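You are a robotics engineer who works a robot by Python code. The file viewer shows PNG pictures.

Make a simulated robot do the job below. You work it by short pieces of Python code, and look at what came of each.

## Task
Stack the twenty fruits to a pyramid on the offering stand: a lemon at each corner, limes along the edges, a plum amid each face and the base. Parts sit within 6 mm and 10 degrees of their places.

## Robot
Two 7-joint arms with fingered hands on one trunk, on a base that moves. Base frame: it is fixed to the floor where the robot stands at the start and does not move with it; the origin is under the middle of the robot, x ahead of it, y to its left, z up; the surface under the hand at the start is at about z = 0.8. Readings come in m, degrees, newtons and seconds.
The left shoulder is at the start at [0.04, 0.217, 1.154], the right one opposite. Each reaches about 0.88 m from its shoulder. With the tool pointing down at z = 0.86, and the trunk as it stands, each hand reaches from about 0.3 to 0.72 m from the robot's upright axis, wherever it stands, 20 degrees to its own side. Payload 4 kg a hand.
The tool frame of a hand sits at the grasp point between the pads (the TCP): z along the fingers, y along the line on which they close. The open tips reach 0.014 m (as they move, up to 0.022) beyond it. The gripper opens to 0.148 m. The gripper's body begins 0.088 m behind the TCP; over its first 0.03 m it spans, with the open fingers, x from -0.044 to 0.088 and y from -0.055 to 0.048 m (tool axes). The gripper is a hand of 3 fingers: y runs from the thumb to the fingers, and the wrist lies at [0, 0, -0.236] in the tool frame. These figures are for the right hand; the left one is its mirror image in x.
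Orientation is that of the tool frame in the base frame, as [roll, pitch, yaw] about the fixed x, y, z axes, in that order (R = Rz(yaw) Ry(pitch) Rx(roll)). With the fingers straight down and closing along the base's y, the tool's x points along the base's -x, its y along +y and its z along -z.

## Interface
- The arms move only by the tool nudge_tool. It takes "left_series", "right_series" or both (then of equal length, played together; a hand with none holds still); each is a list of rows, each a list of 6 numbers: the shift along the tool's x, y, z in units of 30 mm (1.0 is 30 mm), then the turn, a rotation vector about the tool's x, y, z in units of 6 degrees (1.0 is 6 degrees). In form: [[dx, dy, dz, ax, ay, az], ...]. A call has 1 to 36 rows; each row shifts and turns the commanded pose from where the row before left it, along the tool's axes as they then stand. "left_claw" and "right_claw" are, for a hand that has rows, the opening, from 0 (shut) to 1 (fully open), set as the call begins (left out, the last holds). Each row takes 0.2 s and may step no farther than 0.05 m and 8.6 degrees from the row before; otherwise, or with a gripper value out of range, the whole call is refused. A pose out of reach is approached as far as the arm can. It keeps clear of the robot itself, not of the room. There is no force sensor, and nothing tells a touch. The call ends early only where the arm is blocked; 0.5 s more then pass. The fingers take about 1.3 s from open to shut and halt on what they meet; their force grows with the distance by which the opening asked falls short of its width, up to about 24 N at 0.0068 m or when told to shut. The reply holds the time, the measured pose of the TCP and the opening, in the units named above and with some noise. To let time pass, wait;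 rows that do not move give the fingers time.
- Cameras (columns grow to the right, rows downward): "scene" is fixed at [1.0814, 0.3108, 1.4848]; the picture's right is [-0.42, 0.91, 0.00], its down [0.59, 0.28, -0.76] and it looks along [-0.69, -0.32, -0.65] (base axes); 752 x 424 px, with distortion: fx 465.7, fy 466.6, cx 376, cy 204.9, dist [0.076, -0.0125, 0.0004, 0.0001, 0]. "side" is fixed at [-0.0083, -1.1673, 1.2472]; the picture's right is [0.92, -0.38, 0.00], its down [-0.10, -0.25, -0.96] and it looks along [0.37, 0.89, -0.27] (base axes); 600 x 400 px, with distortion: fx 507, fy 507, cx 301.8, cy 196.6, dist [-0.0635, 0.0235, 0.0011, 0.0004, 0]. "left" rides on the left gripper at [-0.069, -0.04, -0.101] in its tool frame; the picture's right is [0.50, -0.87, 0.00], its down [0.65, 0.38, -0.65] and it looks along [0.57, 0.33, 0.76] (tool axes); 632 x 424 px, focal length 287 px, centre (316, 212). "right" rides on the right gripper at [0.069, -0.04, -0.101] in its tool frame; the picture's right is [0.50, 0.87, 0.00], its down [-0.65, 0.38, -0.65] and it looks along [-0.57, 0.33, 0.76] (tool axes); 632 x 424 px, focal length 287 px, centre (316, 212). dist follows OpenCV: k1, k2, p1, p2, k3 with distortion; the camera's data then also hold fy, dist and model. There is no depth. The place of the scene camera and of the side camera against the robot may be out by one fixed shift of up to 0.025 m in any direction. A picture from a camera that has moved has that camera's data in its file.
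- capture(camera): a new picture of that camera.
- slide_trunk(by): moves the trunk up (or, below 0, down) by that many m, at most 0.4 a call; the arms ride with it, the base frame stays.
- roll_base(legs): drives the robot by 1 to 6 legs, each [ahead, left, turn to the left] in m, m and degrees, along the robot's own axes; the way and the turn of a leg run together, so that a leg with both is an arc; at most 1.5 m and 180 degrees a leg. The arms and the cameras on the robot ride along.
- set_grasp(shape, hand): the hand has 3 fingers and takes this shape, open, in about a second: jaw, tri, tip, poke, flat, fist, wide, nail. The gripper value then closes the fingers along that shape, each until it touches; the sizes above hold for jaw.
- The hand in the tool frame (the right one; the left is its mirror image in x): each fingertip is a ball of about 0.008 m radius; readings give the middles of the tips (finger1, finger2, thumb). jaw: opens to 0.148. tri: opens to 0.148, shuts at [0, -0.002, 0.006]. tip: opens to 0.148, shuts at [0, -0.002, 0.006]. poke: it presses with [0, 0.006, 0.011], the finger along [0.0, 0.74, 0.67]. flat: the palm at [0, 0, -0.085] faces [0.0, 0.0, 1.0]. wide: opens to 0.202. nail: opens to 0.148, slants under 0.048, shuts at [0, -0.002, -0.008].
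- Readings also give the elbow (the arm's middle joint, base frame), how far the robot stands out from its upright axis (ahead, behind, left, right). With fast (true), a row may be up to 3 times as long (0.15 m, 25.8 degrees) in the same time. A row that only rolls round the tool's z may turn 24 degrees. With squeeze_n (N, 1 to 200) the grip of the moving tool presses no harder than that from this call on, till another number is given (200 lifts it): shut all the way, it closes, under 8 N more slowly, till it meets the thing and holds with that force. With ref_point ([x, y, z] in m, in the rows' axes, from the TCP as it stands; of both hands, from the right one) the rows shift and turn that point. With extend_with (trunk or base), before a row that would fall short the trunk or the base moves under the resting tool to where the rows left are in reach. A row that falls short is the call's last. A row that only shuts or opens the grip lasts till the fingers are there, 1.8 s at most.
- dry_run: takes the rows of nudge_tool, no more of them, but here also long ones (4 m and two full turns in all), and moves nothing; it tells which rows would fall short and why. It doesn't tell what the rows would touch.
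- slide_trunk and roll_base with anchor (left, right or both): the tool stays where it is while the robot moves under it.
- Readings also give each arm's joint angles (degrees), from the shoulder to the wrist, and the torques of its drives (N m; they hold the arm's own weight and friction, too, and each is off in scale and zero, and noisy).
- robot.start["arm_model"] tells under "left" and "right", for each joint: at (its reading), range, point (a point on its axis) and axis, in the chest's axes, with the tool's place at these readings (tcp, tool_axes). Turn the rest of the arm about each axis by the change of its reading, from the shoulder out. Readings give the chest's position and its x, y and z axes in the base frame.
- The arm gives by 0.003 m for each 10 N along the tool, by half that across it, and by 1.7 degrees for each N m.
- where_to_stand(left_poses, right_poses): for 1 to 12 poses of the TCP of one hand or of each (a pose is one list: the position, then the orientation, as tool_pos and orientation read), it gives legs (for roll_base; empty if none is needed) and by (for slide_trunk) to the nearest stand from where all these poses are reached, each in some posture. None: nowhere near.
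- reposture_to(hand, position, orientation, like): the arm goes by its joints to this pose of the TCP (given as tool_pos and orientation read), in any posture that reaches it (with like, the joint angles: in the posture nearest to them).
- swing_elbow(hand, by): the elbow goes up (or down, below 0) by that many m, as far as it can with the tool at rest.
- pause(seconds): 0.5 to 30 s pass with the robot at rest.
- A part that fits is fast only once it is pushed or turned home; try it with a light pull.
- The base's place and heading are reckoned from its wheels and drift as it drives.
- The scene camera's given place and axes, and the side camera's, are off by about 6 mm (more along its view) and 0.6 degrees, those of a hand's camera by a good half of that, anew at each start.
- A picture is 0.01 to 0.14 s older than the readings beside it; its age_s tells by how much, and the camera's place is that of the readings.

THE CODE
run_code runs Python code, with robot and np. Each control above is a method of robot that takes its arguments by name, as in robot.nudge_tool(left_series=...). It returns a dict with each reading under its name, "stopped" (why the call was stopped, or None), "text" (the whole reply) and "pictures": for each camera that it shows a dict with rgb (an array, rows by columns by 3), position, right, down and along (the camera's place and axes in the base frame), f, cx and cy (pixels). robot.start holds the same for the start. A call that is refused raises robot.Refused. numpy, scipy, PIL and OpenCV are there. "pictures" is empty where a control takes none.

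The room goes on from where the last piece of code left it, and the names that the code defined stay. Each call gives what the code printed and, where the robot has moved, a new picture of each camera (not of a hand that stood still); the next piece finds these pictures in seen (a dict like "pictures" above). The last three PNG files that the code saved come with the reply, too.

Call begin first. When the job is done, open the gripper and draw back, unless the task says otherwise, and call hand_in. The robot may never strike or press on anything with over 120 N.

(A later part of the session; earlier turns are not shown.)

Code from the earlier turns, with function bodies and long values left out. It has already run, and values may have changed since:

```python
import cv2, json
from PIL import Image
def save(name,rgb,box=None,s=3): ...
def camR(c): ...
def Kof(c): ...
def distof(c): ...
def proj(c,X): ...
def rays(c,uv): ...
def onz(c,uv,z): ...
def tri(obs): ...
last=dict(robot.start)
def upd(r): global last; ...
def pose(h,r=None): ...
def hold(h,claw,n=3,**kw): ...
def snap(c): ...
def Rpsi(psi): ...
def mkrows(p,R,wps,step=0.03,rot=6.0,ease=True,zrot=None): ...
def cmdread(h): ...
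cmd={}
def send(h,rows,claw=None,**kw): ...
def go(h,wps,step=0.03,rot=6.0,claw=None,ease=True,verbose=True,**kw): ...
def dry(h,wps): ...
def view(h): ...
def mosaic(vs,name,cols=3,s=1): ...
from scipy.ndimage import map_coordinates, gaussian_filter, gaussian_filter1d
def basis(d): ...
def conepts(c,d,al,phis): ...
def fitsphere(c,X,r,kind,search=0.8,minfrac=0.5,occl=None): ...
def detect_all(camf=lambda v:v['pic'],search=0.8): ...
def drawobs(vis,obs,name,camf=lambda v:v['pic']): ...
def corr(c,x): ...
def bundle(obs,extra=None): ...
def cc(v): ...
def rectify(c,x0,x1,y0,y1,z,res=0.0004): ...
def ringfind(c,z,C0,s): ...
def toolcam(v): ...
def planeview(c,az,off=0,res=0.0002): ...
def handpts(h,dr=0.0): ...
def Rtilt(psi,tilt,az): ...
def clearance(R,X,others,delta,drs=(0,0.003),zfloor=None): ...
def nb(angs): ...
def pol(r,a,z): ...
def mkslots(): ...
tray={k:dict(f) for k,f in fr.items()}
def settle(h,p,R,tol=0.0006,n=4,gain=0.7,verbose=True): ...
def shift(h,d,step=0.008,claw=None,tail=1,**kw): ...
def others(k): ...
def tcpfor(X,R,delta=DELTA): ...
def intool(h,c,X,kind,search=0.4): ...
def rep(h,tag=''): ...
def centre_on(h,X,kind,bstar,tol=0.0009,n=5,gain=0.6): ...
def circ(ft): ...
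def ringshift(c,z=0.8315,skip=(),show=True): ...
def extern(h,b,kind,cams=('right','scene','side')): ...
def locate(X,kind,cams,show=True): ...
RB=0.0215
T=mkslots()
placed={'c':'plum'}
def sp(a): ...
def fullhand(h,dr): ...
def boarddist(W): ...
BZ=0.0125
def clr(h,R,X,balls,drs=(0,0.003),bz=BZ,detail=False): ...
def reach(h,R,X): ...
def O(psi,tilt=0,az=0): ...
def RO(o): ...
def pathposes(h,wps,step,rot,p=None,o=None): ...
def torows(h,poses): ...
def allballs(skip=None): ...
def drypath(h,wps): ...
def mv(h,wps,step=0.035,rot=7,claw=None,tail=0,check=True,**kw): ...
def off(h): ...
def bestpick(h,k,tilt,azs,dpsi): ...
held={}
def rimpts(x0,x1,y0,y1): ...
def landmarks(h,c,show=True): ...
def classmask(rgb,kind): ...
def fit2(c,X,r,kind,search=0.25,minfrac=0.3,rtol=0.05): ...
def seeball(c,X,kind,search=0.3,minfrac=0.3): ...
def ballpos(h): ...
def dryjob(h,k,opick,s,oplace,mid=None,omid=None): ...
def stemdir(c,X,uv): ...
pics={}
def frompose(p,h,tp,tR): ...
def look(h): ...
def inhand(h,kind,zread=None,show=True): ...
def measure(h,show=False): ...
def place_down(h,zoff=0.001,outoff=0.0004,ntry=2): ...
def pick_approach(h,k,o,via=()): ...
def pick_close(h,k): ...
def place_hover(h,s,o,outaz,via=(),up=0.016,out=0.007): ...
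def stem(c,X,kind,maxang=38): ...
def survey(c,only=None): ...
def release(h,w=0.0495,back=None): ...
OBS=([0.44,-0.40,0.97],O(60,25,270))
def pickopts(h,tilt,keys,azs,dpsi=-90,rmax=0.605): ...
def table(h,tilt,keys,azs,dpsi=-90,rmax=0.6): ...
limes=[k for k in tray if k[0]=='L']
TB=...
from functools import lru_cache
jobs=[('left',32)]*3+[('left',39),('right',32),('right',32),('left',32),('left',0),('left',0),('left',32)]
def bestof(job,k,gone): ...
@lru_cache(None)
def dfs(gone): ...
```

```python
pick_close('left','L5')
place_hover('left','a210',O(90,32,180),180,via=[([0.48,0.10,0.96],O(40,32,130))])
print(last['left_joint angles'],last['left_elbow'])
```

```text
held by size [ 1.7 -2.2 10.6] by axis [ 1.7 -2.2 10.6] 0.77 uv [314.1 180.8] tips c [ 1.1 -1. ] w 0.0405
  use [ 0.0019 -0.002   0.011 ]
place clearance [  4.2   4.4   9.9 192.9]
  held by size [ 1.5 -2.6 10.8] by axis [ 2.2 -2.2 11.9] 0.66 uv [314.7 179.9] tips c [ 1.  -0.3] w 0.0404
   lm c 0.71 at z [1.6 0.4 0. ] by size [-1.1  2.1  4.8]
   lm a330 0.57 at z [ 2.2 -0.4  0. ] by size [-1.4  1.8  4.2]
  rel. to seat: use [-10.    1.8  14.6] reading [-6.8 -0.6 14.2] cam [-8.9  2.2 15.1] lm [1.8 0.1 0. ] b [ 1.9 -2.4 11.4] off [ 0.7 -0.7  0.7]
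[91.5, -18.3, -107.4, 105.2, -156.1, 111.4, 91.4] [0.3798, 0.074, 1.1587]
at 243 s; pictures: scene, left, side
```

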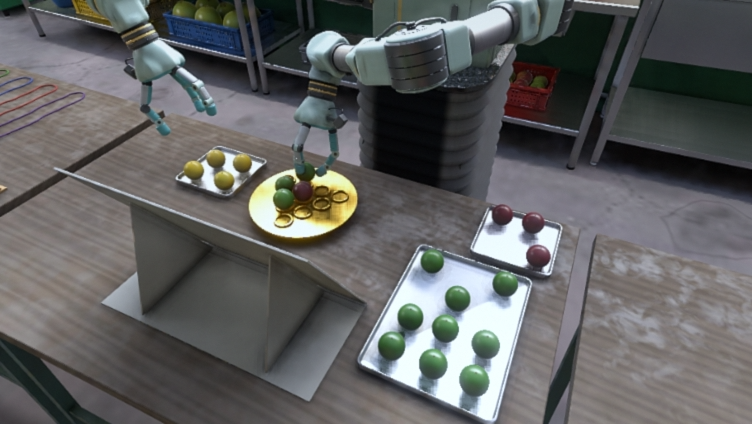

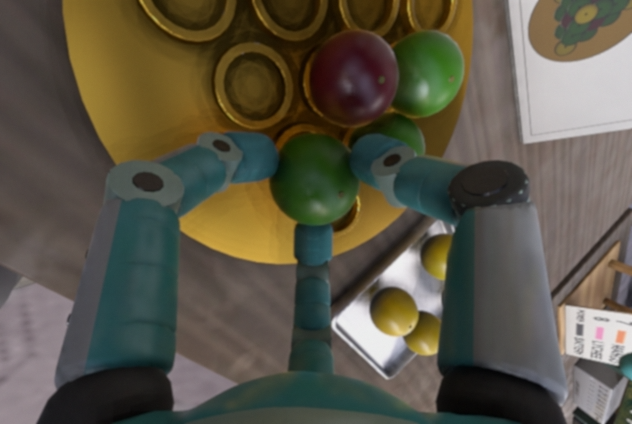

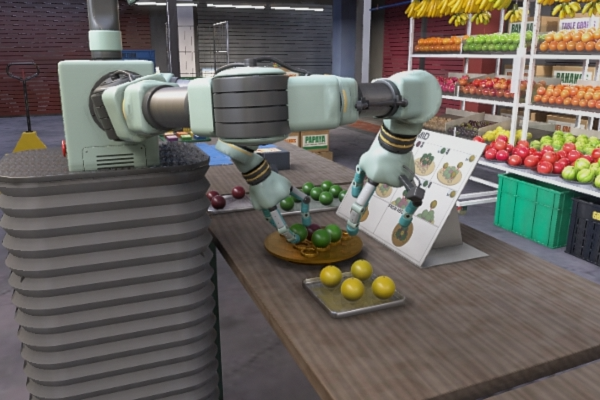

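```python
def closeup(h,s):
    ot='right' if h=='left' else 'left'
    ims=[]
    for k,half in ((h,130),(ot,70),('scene',55),('side',55)):
        c=pics['m'] if k==h else look(k);u=proj(c,T[s]+[0,0,0.01])[0] if k!=h else np.array([316,150])
        im=Image.fromarray(c['rgb']).crop((int(u[0]-half),int(u[1]-half),int(u[0]+half),int(u[1]+half))).resize((480,480),Image.LANCZOS)
        if k==ot: im=im.rotate(180)
        ims.append(np.array(im))
    save('a.png',np.hstack(ims),None,1)
place_down('left',zoff=0.0015)
closeup('left','a210')
```

```text
rel. to seat: use [-9.9  1.8 14.6] reading [-6.6 -0.6 14.1] cam [-8.8  2.3 15.1] lm [1.8 0.1 0. ] b [ 1.9 -2.4 11.4] off [ 0.7 -0.7  0.7]
  rel. to seat: use [0.1 0.1 1.7] reading [ 2.1 -0.5  2. ] cam [ 1.5 -0.7  1.4] lm [ 1.9 -1.1  0. ] b [ 2.  -2.2 11.5] off [0.  1.3 1.8]
at 245 s; pictures: scene, left, side, a.png
```

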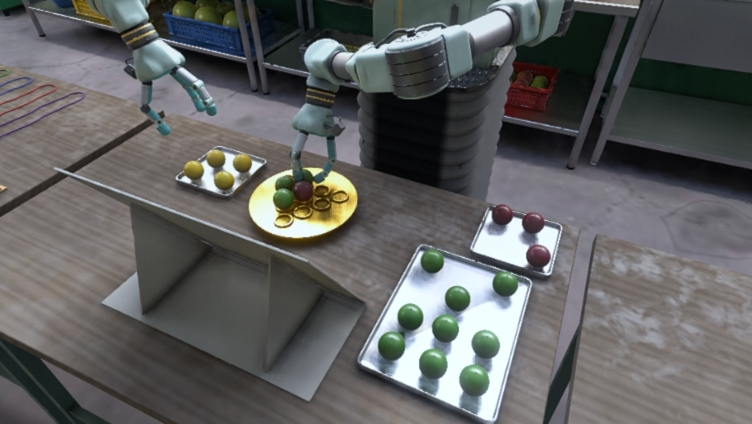

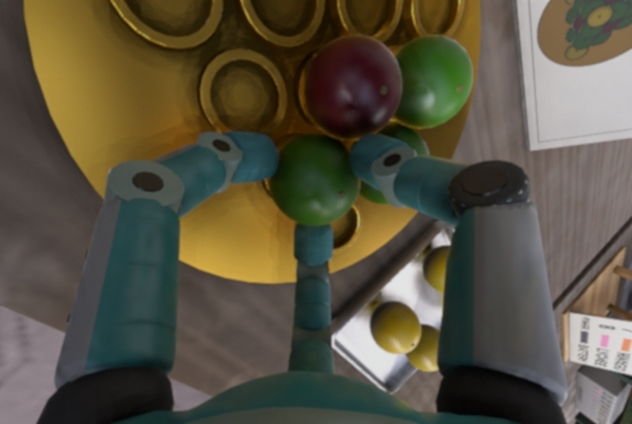

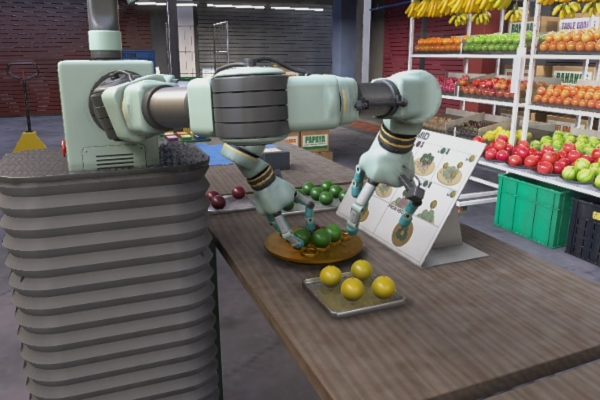

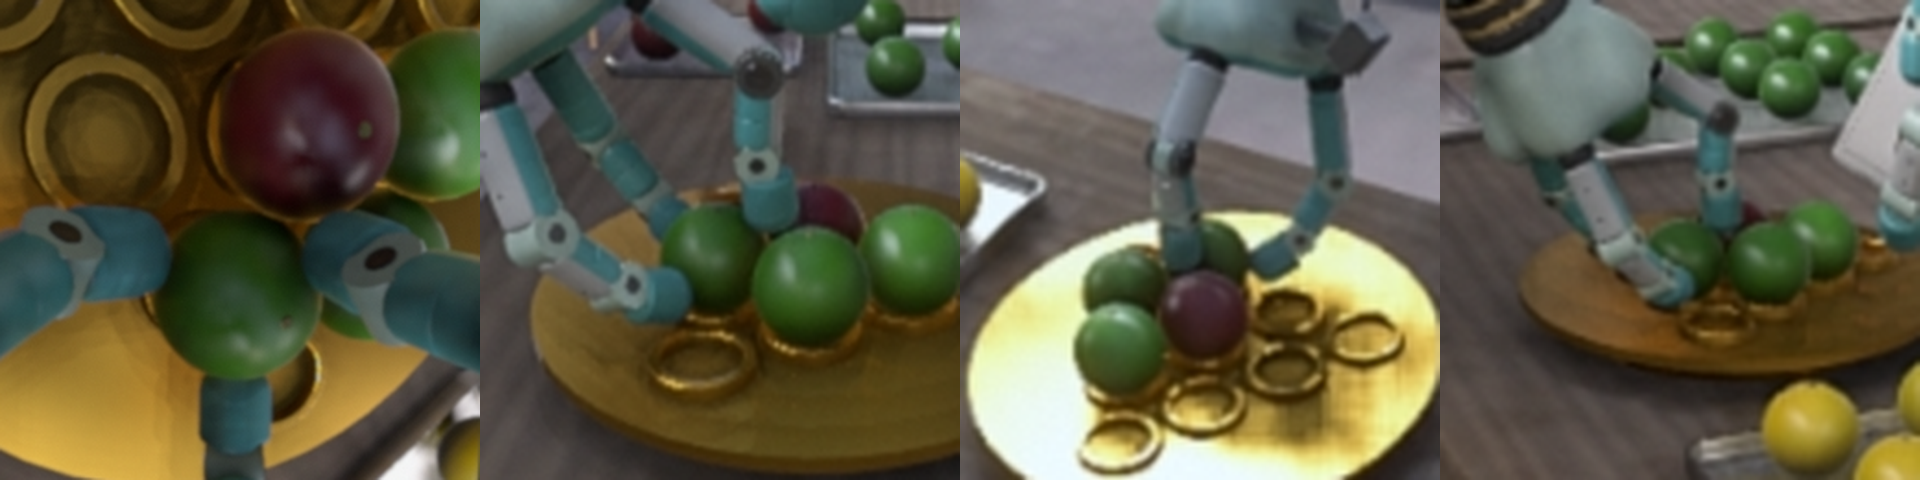

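```python
release('left')
print(bestpick('left','L8',32,range(235,275,5),-90))
pick_approach('left','L8',O(165,32,255),via=[([0.44,0.0,0.98],O(90,25,180)),([0.56,0.22,0.98],O(150,30,240))])
print(last['left_joint angles'],last['left_elbow'])
```

```text
c 0.81 off [1.9 0.1] size z 2.7 stem (1.7, -74, 8.5)
    a330 0.57 off [ 1.7 -0.6] size z 5.0 stem (4.9, -118, 8.5)
    a210 0.93 off [ 1.3 -0.8] size z 1.6 stem (5.0, -60, 5.7)
[(235, -10.2, 0.519), (240, -5.6, 0.528), (245, -1.2, 0.539), (250, 3.2, 0.549), (255, 4.9, 0.56), (260, 2.3, 0.571), (265, 0.7, 0.583), (270, 0.0, 0.594)]
pick clearance [  4.9  32.1   8.3 104.7]
  high: seen off [ 0.5 -1.1  0. ] off [2.4 0.6 2.1]
  seen off [ 0.1 -0.5  0. ] 0.92 by size [ 0.2 -0.5 -0.1]
  ball in tool [-1.7 -0.6 12.8] 0.85 off [ 1.8 -0.3  1.3]
  ball in tool [-0.7 -1.1 13. ] 0.82 off [ 0.6 -0.9  0.7]
  ball in tool [-0.4  0.8 11. ] 0.79 off [1.1 1.4 1.1]
[87.8, 24.8, -110.6, 72.0, -145.4, 105.6, 94.1] [0.3849, 0.3453, 1.136]
at 259 s; pictures: scene, left, side
```

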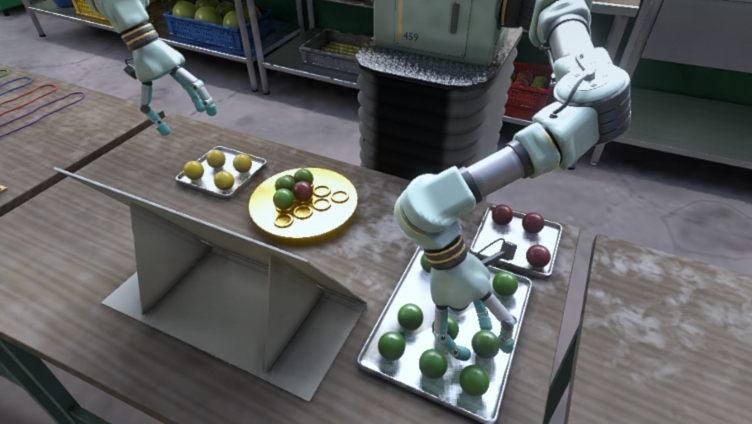

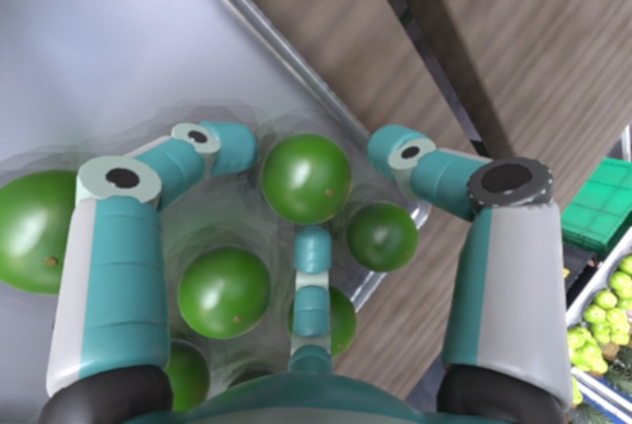

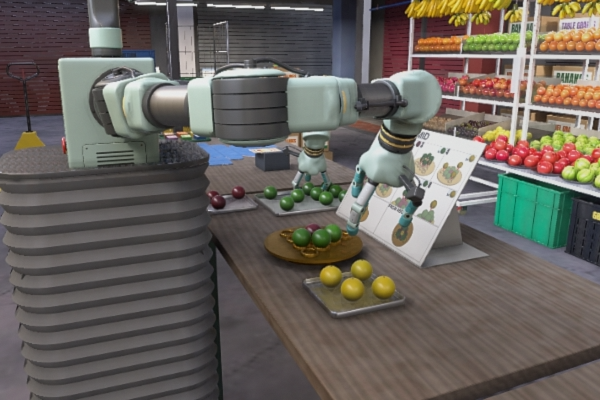

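```python
pick_close('left','L8')
place_hover('left','a30',O(-30,32,60),60,via=[([0.55,0.2,0.97],O(100,15,200))])
print(last['left_joint angles'],last['left_elbow'])
place_down('left',zoff=0.0015)
closeup('left','a30')
```

```text
held by size [ 2.1 -0.8 13.4] by axis [ 2.2 -0.7 13.6] 0.77 uv [312.1 179.2] tips c [1.1 1. ] w 0.0372
  use [ 0.0018 -0.001   0.0128]
place clearance [ 4.2  4.4  9.9 86.2]
  held by size [ 1.8 -1.2 13.5] by axis [ 2.2 -0.9 14.3] 0.7 uv [312.4 178.3] tips c [1.3 0.6] w 0.0367
   lm a330 0.82 at z [-0.9 -1.6  0. ] by size [ 0.6 -0.7  2.9]
   lm a270 0.52 at z [-1.6 -1.1  0. ] by size [0.5 0.1 2.6]
  rel. to seat: use [ 4.4  5.5 17.4] reading [ 3.9  4.9 17.8] cam [ 3.5  4.4 16.9] lm [-1.1 -1.4  0. ] b [ 1.5 -1.3 13.1] off [ 1.  -0.2  2.1]
[81.8, 7.7, -92.5, 72.8, -91.5, 79.0, -84.0] [0.4021, 0.237, 1.1094]
  rel. to seat: use [ 4.4  5.4 17.3] reading [ 3.9  4.8 17.7] cam [ 3.5  4.3 16.9] lm [-1.1 -1.5  0. ] b [ 1.5 -1.3 13.1] off [ 1.  -0.2  2.1]
  rel. to seat: use [1.3 0.4 2. ] reading [ 1.3 -0.5  2.3] cam [ 1.5 -1.7  1.6] lm [ 0.3 -2.5  0. ] b [ 1.6 -1.4 13. ] off [ 2.6 -0.3  2.4]
at 275 s; pictures: scene, left, side, a.png
```

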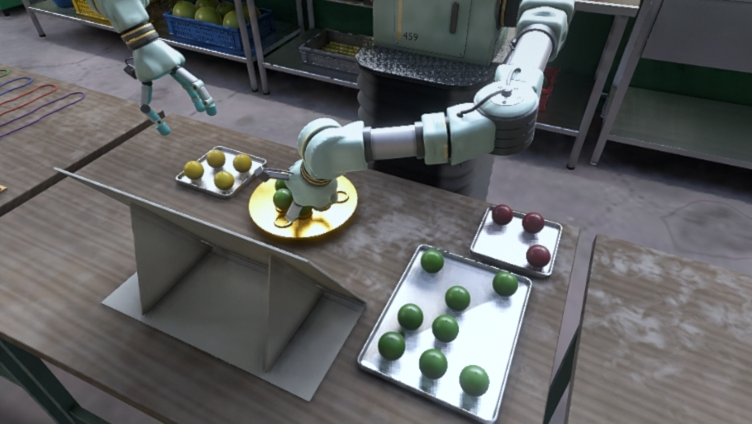

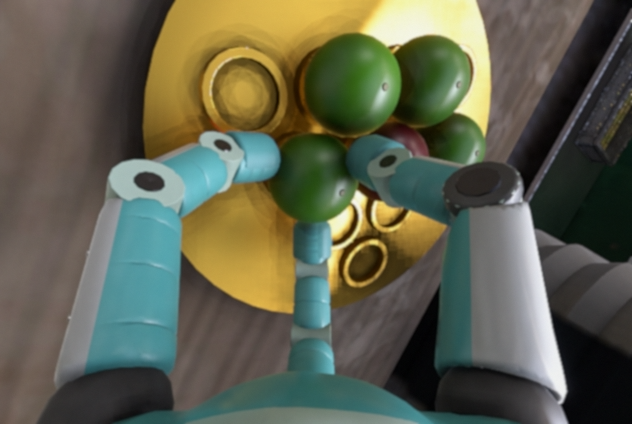

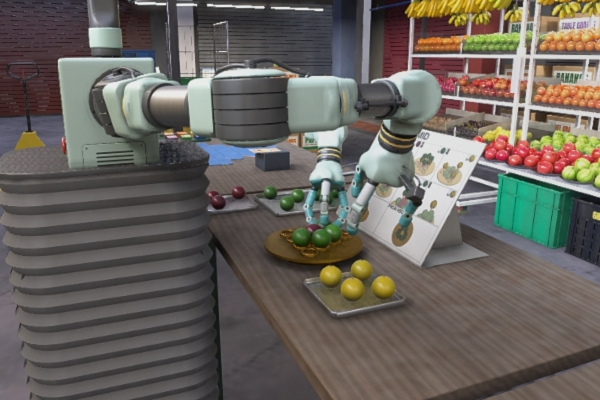

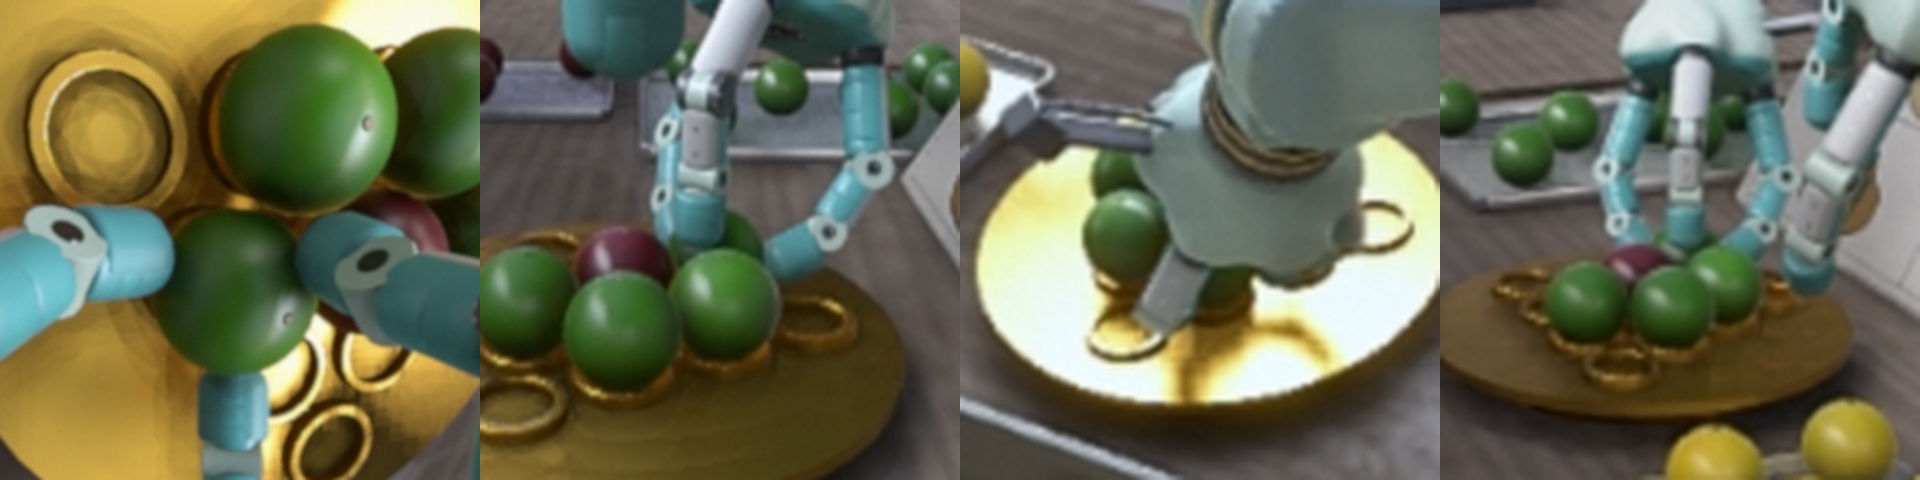

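```python
release('left')
mv('left',[([0.50,0.08,0.98],O(20,20,100))])
pickopts('left',32,['L2','L4','L6','L7','L9','L10','L11'],range(90,280,5))
pickopts('left',39,['L2','L4','L6','L7','L9','L10','L11'],range(90,280,5))
```

```text
a330 0.83 off [ 0.6 -0.9] size z 2.3 stem (5.7, -130, 6.6)
    a270 0.59 off [-0.3 -0.5] size z 1.7 stem (1.5, 129, 4.7)
    a210 0.38 off [ 0.3 -0.6] size z -1.9 stem (4.5, -75, 3.6)
    a30 0.85 off [ 0.2 -0.8] size z 1.2 stem (10.4, -163, 4.8)
L2 [(190, 4.1, 0.345), (195, 3.5, 0.345), (185, 2.7, 0.346), (200, 2.5, 0.347)]
L4 [(105, 7.7, 0.515), (110, 7.7, 0.504), (115, 7.7, 0.493), (120, 7.7, 0.482), (125, 7.7, 0.471)]
L6 [(110, 3.1, 0.557), (230, 2.9, 0.532), (235, 2.7, 0.543), (200, 2.5, 0.483), (225, 2.5, 0.522)]
L7 [(170, 7.8, 0.467), (165, 7.7, 0.471), (175, 6.8, 0.465), (180, 3.4, 0.464), (160, 3.1, 0.475)]
L9 []
L10 []
L11 []
L2 []
L4 [(110, 5.1, 0.507), (115, 5.1, 0.494), (120, 5.1, 0.481), (125, 5.1, 0.469), (130, 5.1, 0.456)]
L6 []
L7 [(170, 5.3, 0.449), (175, 5.3, 0.446), (165, 4.7, 0.453), (180, 3.3, 0.445)]
L9 []
L10 []
L11 []
at 283 s; pictures: scene, left, side
```

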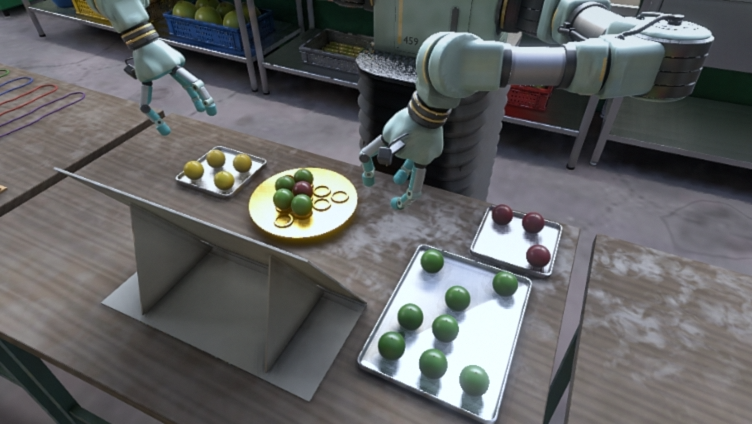

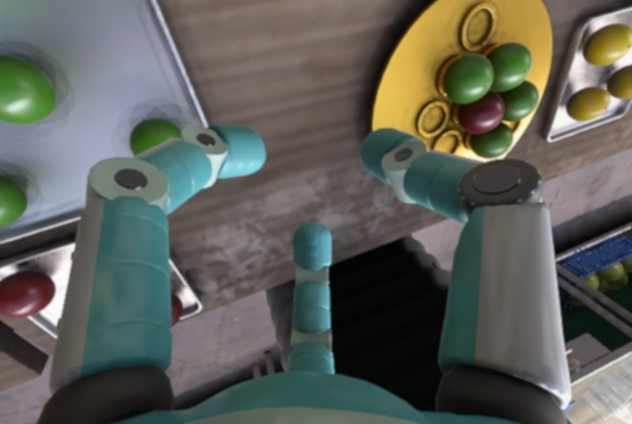

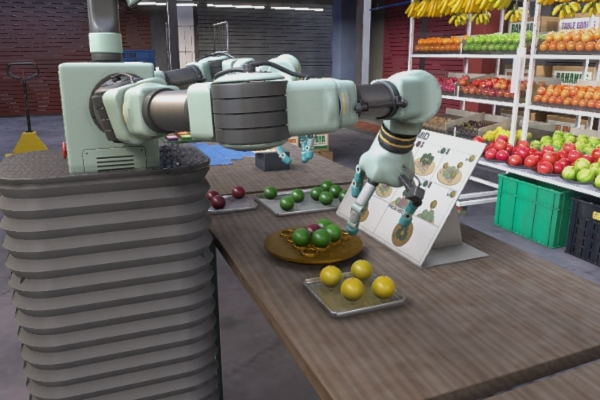

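```python
mv('left',[([0.45,-0.12,0.95],O(90))],claw=0.7,tail=1)
c=look('left');survey(c)
save('a.png',c['rgb'],(200,20,440,220),4)
```

```text
c 0.64 off [ 0.1 -1.1] size z 4.1 stem (2.8, 24, 6.0)
    a330 0.8 off [ 1.  -1.4] size z 1.0 stem (4.2, -135, 5.4)
    a270 0.6 off [ 0.  -1.2] size z -1.6 stem (1.5, 129, 3.8)
    a210 0.73 off [-0.4 -0.7] size z -0.1 stem (5.4, -70, 3.5)
    a30 0.86 off [ 1.  -0.5] size z 5.8 stem (10.6, -160, 6.3)
at 286 s; pictures: scene, left, side, a.png
```

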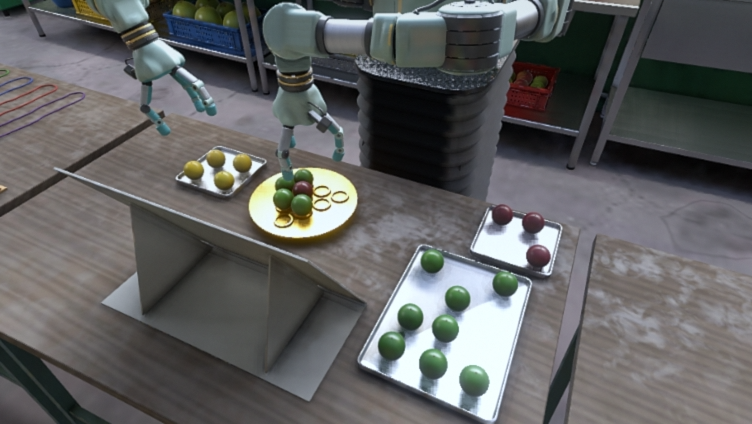

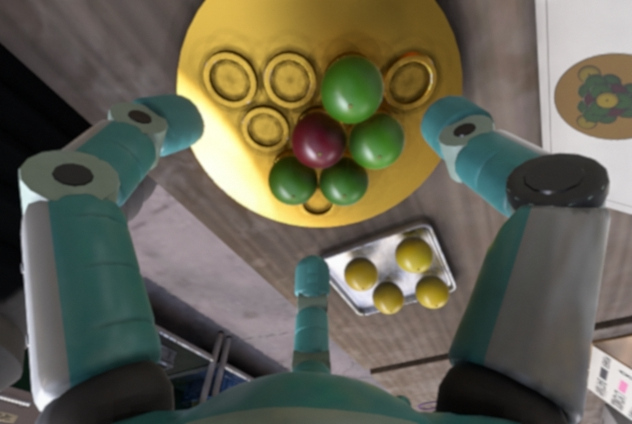

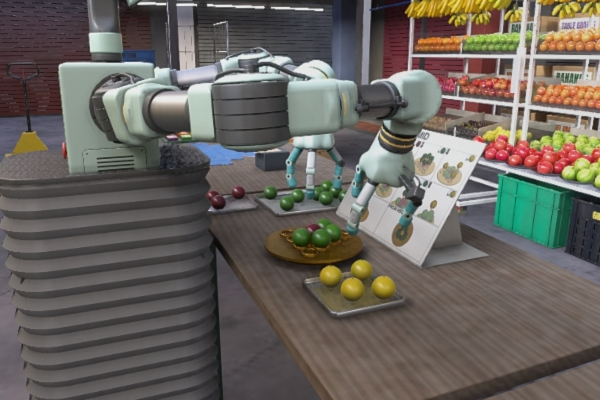

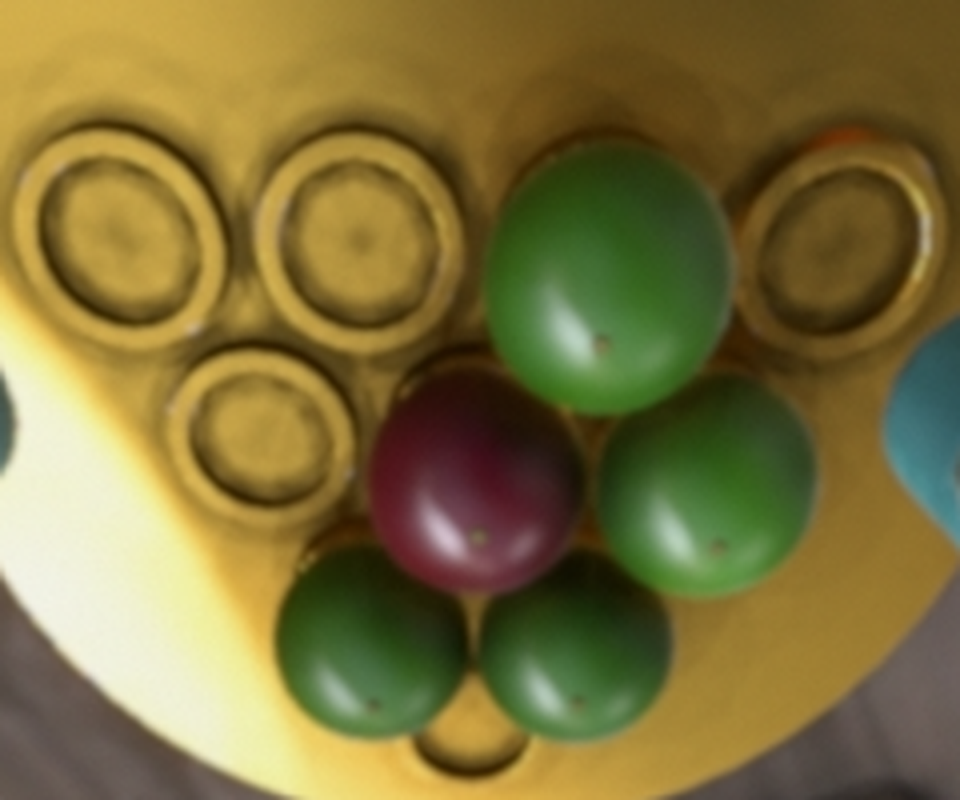

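```python
SP=0.0443;DZ=np.sqrt(0.0426**2-SP**2/3);Z1=0.846;C0=np.array([0.4384,-0.1460]);T=mkslots();print(DZ)
def stem_full(c,X,kind,R):
    "stem direction near R*z (world)"
    xs=np.arange(-0.7,0.7,0.012);gx,gy=np.meshgrid(xs,xs,indexing='ij');rr=gx**2+gy**2
    n=R.apply(np.stack([gx,gy,np.sqrt(np.clip(1-rr,0,1))],-1).reshape(-1,3)).reshape(gx.shape+(3,));P=X+RB*n
    p=proj(c,P.reshape(-1,3));ycc=cv2.cvtColor(c['rgb'],cv2.COLOR_RGB2YCrCb).astype(np.float32)
    ch={'lime':ycc[...,1],'plum':-ycc[...,1]-0.5*ycc[...,2],'lemon':-ycc[...,0]+ycc[...,2]}[kind]
    im=map_coordinates(ch,[p[:,1],p[:,0]],order=1,mode='nearest').reshape(gx.shape)
    dog=gaussian_filter(im,3.5)-gaussian_filter(im,8)
    v=c['position']-P;v/=np.linalg.norm(v,axis=-1,keepdims=True)
    dog[(rr>0.36)|((v*n).sum(-1)<0.35)]=-99
    i=np.unravel_index(dog.argmax(),dog.shape);return n[i],float(dog[i])
def heldstem(h,c=None):
    c=c or look(h);H=held[h]
    o=seeball(c,c['tp']+c['tR'].apply(H['b']),H['kind'],0.15,0.25)
    X=c['position']+o['d']*np.linalg.norm(c['tp']+c['tR'].apply(H['b'])-c['position'])
    s=stem(c,X,H['kind'],25);print('  stem in hand',s);return s
def lean_add(o,deg,az): return o+np.array([0,deg*np.cos(np.radians(az)),deg*np.sin(np.radians(az))])
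placed.pop('a30');tray['re']=dict(X=T['a30'].copy(),kind='lime')
og=lean_add(O(-30,33,60),-5,20);op=lean_add(O(-30,33,60),5,20)
print(clr('left',RO(og),T['a30'],allballs('re'),(0,0.005),detail=True),clr('left',RO(op),T['a30'],allballs('re'),detail=True))
OPEN=0.053/0.148
pick_approach('left','re',og,via=[([0.48,-0.09,0.97],O(20,15,60))])
OPEN=0.056/0.148
```

```text
0.03406753097403254
[ 2.6  3.6  9.2 90.2] [ 5.9  1.6  7.2 79.9]
pick clearance [ 2.6  3.   8.6 89.1]
  high: seen off [-0.9 -1.3  0. ] off [-0.4 -0.5  3.3]
  seen off [0.2 0.4 0. ] 0.97 by size [0.5 0.4 0.7]
  ball in tool [ 0.2  1.2 13.4] 0.85 off [ 0.7 -1.7  1.2]
at 294 s; pictures: scene, left, side
```

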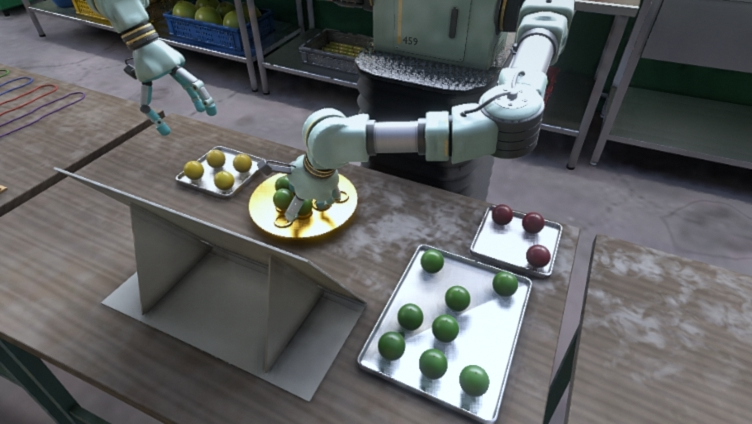

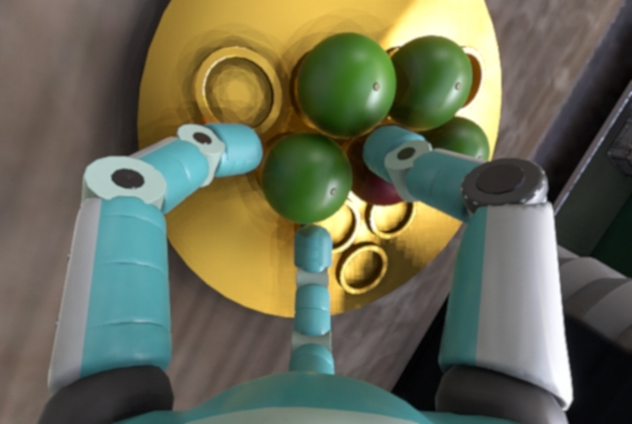

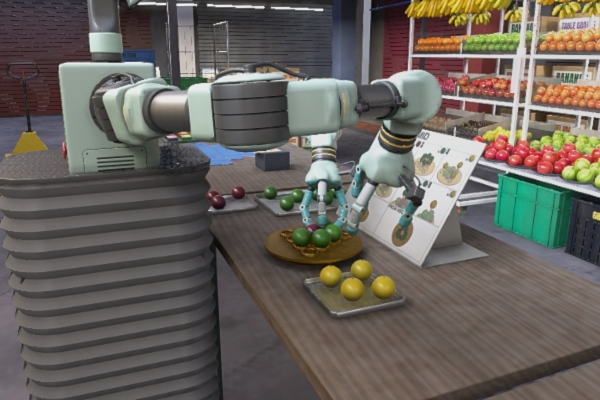

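```python
h='left';zr=tray['re']['zread']
hold(h,0,5,squeeze_n=5)
b,c=inhand(h,'lime',zr);tray.pop('re')
u=np.array([np.cos(np.radians(60)),np.sin(np.radians(60)),0])
held[h]=dict(kind='lime',b=b,k='re',zread=zr,s='a30',u=u,o=og)
e0=measure(h,True);heldstem(h)
shift(h,u*0.007+[0,0,0.016],step=0.004,tail=1)
measure(h);s=heldstem(h)
def turn_about_ball(h,o):
    cp,cR=cmd[h];X=cp+cR.apply(held[h]['b']);mv(h,[(X-RO(o).apply(held[h]['b']),o)],step=0.004,rot=2.5,tail=1,check=False);held[h]['o']=o
op=lean_add(og,min(s[0],11),s[1]+180);print(op,clr(h,RO(op),T['a30'],allballs(),bz=held[h]['b'][2],detail=True))
turn_about_ball(h,op);measure(h);heldstem(h)
```

```text
held by size [ 0.4  0.8 12.1] by axis [ 0.6  1.  12.5] 0.7 uv [307.4 179.5] tips c [-0.3  2.3] w 0.0371
  held by size [ 0.4  0.8 12.2] by axis [ 0.6  1.  12.5] 0.67 uv [307.4 179.5] tips c [-0.3  2.3] w 0.0371
   lm a330 0.75 at z [-0.4 -0.5  0. ] by size [0.7 0.1 2.3]
   lm a270 0.62 at z [-1.2  0.1  0. ] by size [0.4 0.9 2. ]
  rel. to seat: use [-0.3  0.1  0.6] reading [-0.6 -1.6  0.6] cam [-0.8  0.1  0.6] lm [-0.7 -0.3  0. ] b [ 0.7  1.  12.7] off [ 1.  -1.8  1.1]
  stem in hand (12.9, -170, 4.9)
  rel. to seat: use [ 4.   6.1 16. ] reading [ 2.9  5.1 15.9] cam [ 3.9  5.6 16. ] lm [-0.3 -0.7  0. ] b [ 0.6  0.9 12.8] off [ 1.  -1.   0.4]
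  stem in hand (12.9, -170, 4.6)
[-30.      22.6344  28.7789] [ 5.5  1.   6.6 78.6]
  rel. to seat: use [ 3.5  6.7 15.9] reading [ 2.4  6.1 16.3] cam [ 3.5  8.  15.5] lm [-0.2  1.5  0. ] b [ 0.3  0.8 12.5] off [0.4 0.1 0.7]
  stem in hand (2.0, 144, 4.5)
at 299 s; pictures: scene, left, side
```

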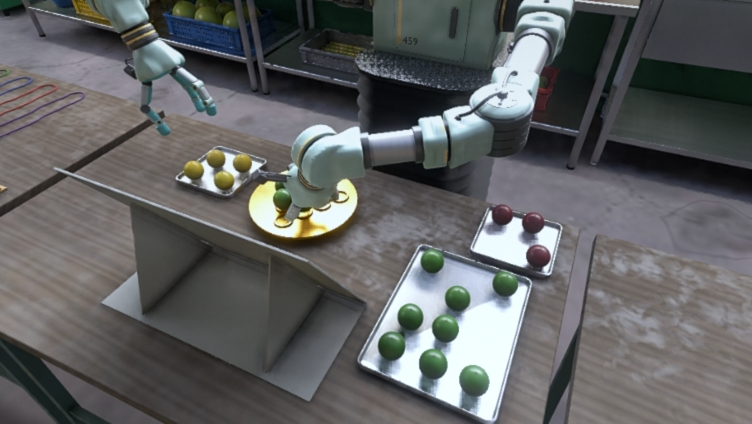

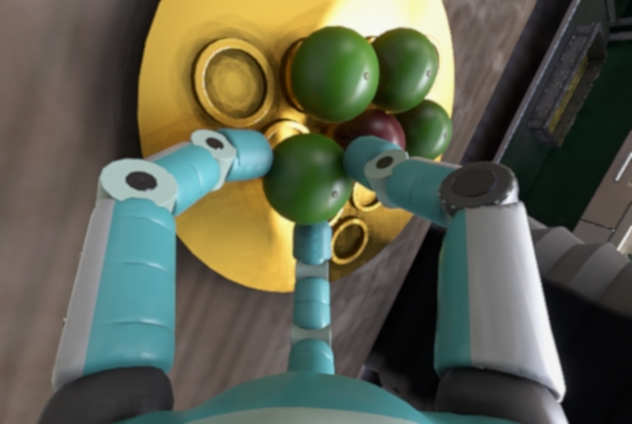

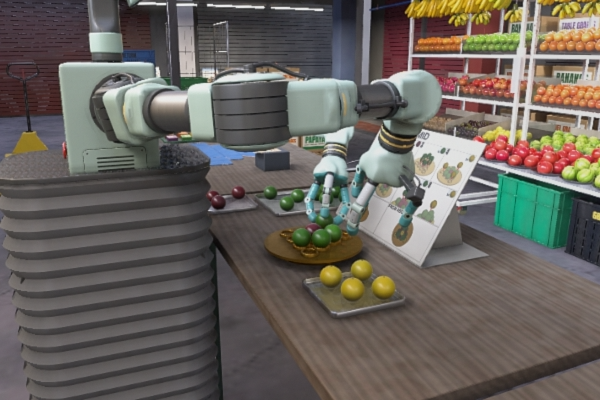

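```python
def place_down(h,zoff=0.0004,tol=0.0008,ntry=4):
    H=held[h];e=measure(h);want=H['u']*0.0003+[0,0,0.0035]
    shift(h,want-e,step=0.004,tail=1)
    for i in range(ntry+1):
        e=measure(h)
        if np.hypot(*(e-want)[:2])<tol or i==ntry: break
        d=(want-e)*0.55;d[2]=d[2]*0.5 if e[2]<0.002 else 0;shift(h,d,tail=1)
    want=np.array([0,0,zoff])
    for i in range(3):
        d=want-e;d[:2]*=0.5;d[2]=min(0,d[2])*(0.9 if i==0 else 0.6)
        shift(h,d,step=0.002,tail=1);e=measure(h)
        if np.hypot(*e[:2])<1.25*tol and e[2]<zoff+0.001: break
    return e
place_down(h);heldstem(h);closeup(h,'a30');release(h)
```

```text
rel. to seat: use [ 3.6  6.7 16. ] reading [ 2.5  6.1 16.4] cam [ 3.5  8.  15.6] lm [-0.3  1.4  0. ] b [ 0.3  0.7 12.5] off [0.4 0.1 0.7]
  rel. to seat: use [-0.2  0.1  4.5] reading [-1.1  0.8  4.9] cam [-0.3 -0.4  4.1] lm [-0.4 -0.5  0. ] b [ 0.4  0.7 12.4] off [0.3 1.2 1.7]
  rel. to seat: use [ 0.1 -0.2  1.6] reading [-0.8 -0.8  1.6] cam [-0.4  0.1  1.5] lm [-0.8  0.3  0. ] b [ 0.4  0.9 12.6] off [ 0.5 -0.3  2.2]
  rel. to seat: use [-0.4  0.2  0.9] reading [-1.2  0.2  1.3] cam [-0.6 -0.1  0.5] lm [-0.4 -0.3  0. ] b [ 0.6  0.9 12.7] off [0.2 0.6 2.6]
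  stem in hand (2.3, 169, 4.2)
    a330 0.86 off [-0.7 -0.1] size z 2.9 stem (6.2, -135, 5.8)
    a270 0.47 off [-1.3  0.3] size z 1.2 stem (1.7, 164, 3.9)
    a30 0.84 off [-1.3  0. ] size z 1.8 stem (2.4, 131, 4.9)
at 307 s; pictures: scene, left, side, a.png
```

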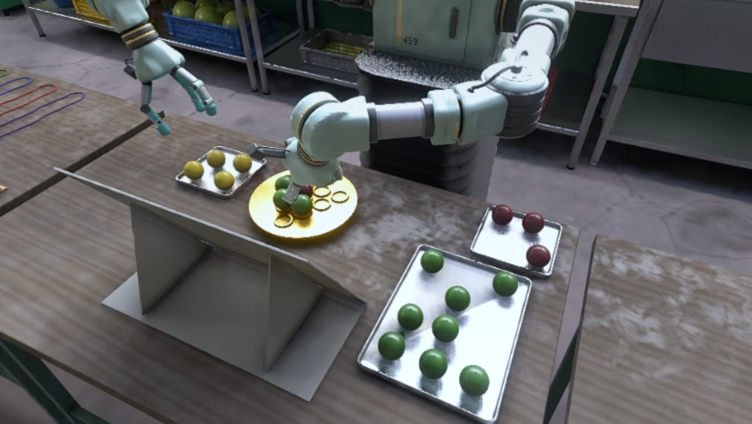

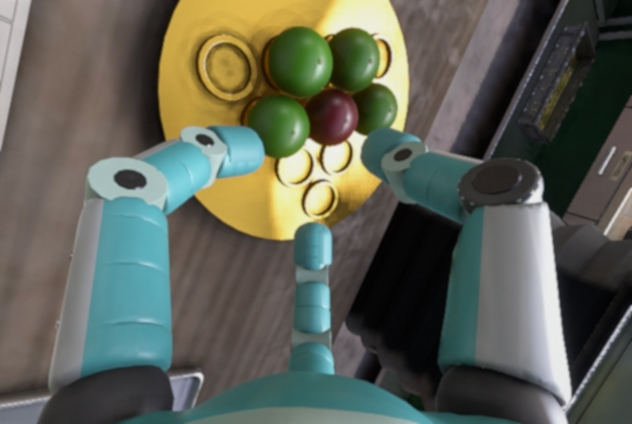

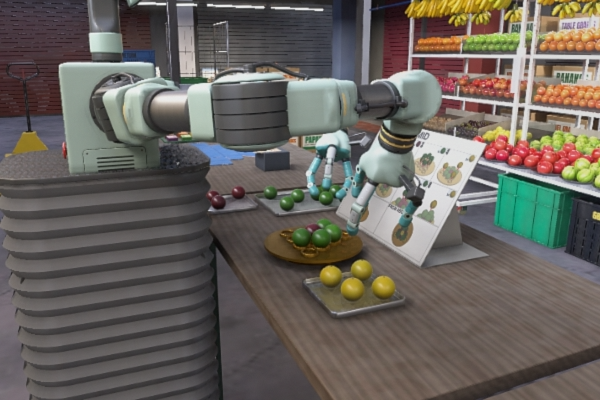

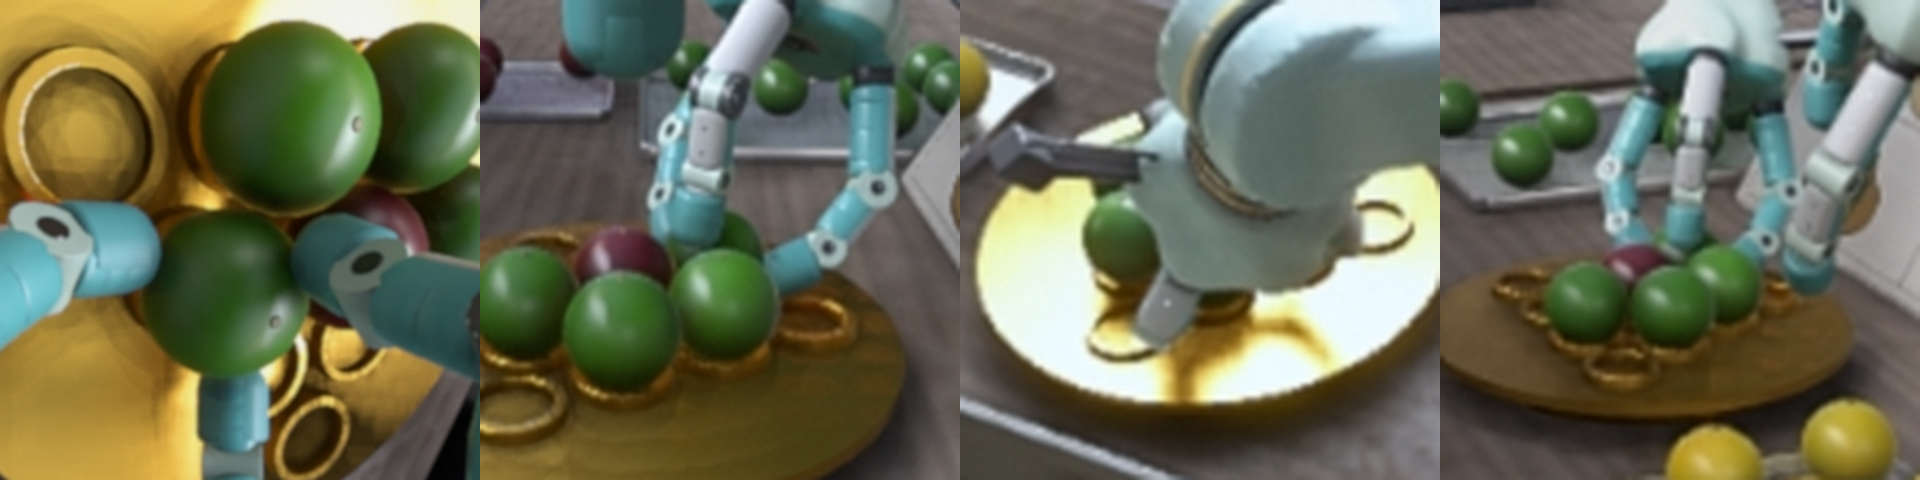

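```python
def upright(h,maxdeg=5,mindeg=3):
    s=heldstem(h)
    if s[2]>2.5 and mindeg<s[0]<20:
        H=held[h];o=lean_add(H['o'],min(s[0]-1,maxdeg),s[1]+180)
        cl=clr(h,RO(o),T[H['s']],allballs(),bz=H['b'][2],detail=True);c0=clr(h,RO(H['o']),T[H['s']],allballs(),bz=H['b'][2],detail=True);print('  turn to',o,cl,'from',c0)
        if cl[0]>min(2.5,c0[0]) and cl[1]>min(0.5,c0[1]): turn_about_ball(h,o);heldstem(h)
h='left'
pick_approach(h,'L7',O(78,32,168),via=[([0.52,0.10,0.98],O(30,25,120))])
pick_close(h,'L7')
place_hover(h,'a150',O(30,32,120),120,via=[([0.52,0.14,0.96],O(60,32,150))])
upright(h);print(last['left_joint angles'],last['left_elbow'])
```

```text
pick clearance [ 10.4  46.9   7.8 104.8]
  high: seen off [-0.6 -2.5  0. ] off [ 0.2 -0.1  0.3]
  seen off [-0.6 -0.4  0. ] 0.97 by size [-0.5 -0.6 -0.4]
  ball in tool [ 0.8  1.1 13.6] 0.97 off [0.9 1.9 0.9]
  held by size [ 0.5 -0.2 12.6] by axis [ 1.3  0.3 14. ] 0.76 uv [309.4 178.3] tips c [-0.2  2.5] w 0.0373
  use [0.001  0.0001 0.0135]
place clearance [  4.4   3.7  10.4 191.5]
  held by size [ 0.5 -0.2 12.9] by axis [ 1.1  0.2 14. ] 0.73 uv [309.3 177.9] tips c [-0.2  2.2] w 0.0373
   lm c 0.61 at z [-1.2 -1.4  0. ] by size [-1.2 -0.2  2. ]
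   lm a270 0.53 at z [-0.8 -0.9  0. ] by size [-0.8 -1.2 -0.3]
   lm a30 0.38 at z [-0.9 -1.2  0. ] by size [-1.3 -0.5  1.6]
  rel. to seat: use [-3.1  5.3 14.2] reading [-2.4  3.7 14.1] cam [-4.1  4.5 14.3] lm [-1.  -1.2  0. ] b [ 0.9  0.1 13.6] off [ 0.9 -0.5  0.9]
  stem in hand (3.8, -104, 4.9)
  turn to [ 30.     -15.3226  30.4296] [  5.8   2.9   9.7 191.1] from [  5.3   4.4  11.4 192. ]
  stem in hand (1.8, -120, 5.3)
[79.3, 14.6, -95.8, 123.1, -151.7, 77.8, 33.1] [0.3934, 0.2808, 1.0819]
at 327 s; pictures: scene, left, side
```

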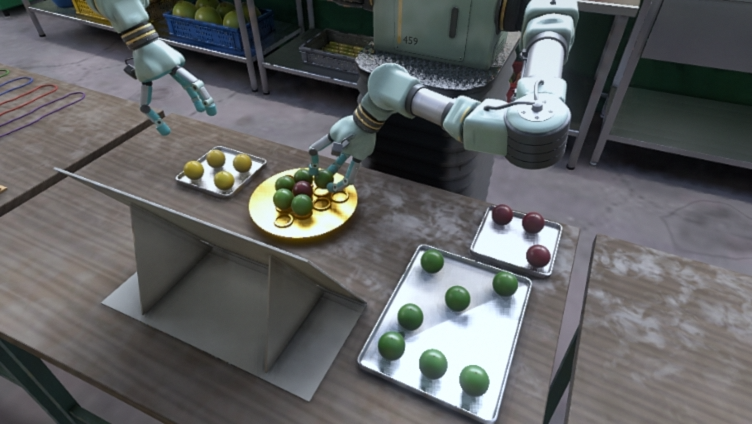

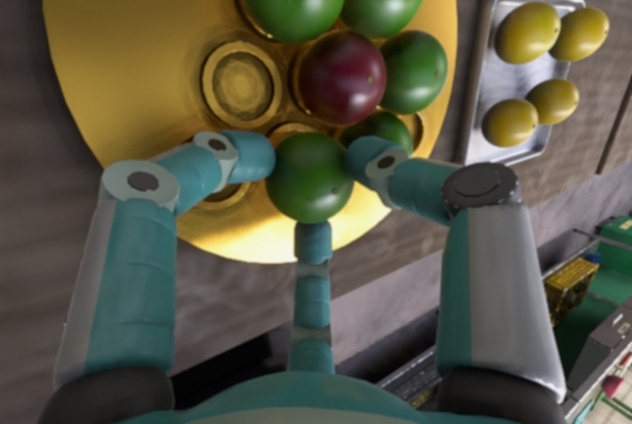

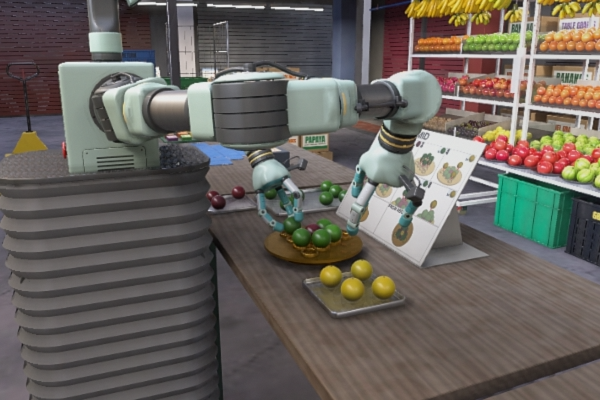

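```python
place_down(h);closeup(h,'a150');release(h)
pickopts('left',39,['L2','L4','L6','L9','L10','L11'],range(90,280,5))
```

```text
rel. to seat: use [-3.2  5.5 13.1] reading [-3.7  4.9 14.2] cam [-3.4  6.6 12. ] lm [-0.4  1.2  0. ] b [ 0.9  0.1 13.7] off [-0.4  0.5  1.1]
  rel. to seat: use [0.2 0.3 4. ] reading [0.4 0.3 4.9] cam [0.8 0.7 3.1] lm [0.6 0.5 0. ] b [ 0.8 -0.2 14. ] off [0.5 1.4 1.5]
  rel. to seat: use [-0.2  0.7  1.5] reading [ 0.6 -2.   1.2] cam [ 0.3 -0.4  1.8] lm [ 0.7 -1.7  0. ] b [ 0.8 -0.1 14. ] off [ 0.7 -0.8  1.1]
  rel. to seat: use [-0.5  0.3  0.9] reading [ 0.3 -2.4  0.6] cam [ 0.1 -0.8  1.3] lm [ 0.8 -1.8  0. ] b [ 0.8 -0.1 14. ] off [ 0.3 -0.9  1.2]
    c 0.49 off [-1.3 -2.4] size z -2.1 stem (2.8, 66, 9.9)
    a270 0.54 off [-0.9 -1. ] size z -0.2 stem (1.5, 129, 7.4)
    a210 0.38 off [-1.2 -1.1] size z 0.3 stem (22.4, -33, 1.3)
    a30 0.39 off [-0.5 -0.7] size z 3.4 stem (30.6, -177, 1.5)
    a150 0.85 off [-1.1 -0.8] size z 1.8 stem (0.5, -27, 6.3)
L2 []
L4 [(110, 5.1, 0.507), (115, 5.1, 0.494), (120, 5.1, 0.481), (125, 5.1, 0.469), (130, 5.1, 0.456)]
L6 [(120, 5.2, 0.531), (125, 5.2, 0.519), (130, 5.2, 0.507), (135, 5.2, 0.497), (140, 5.2, 0.486)]
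L9 []
L10 []
L11 []
at 334 s; pictures: scene, left, side, a.png
```

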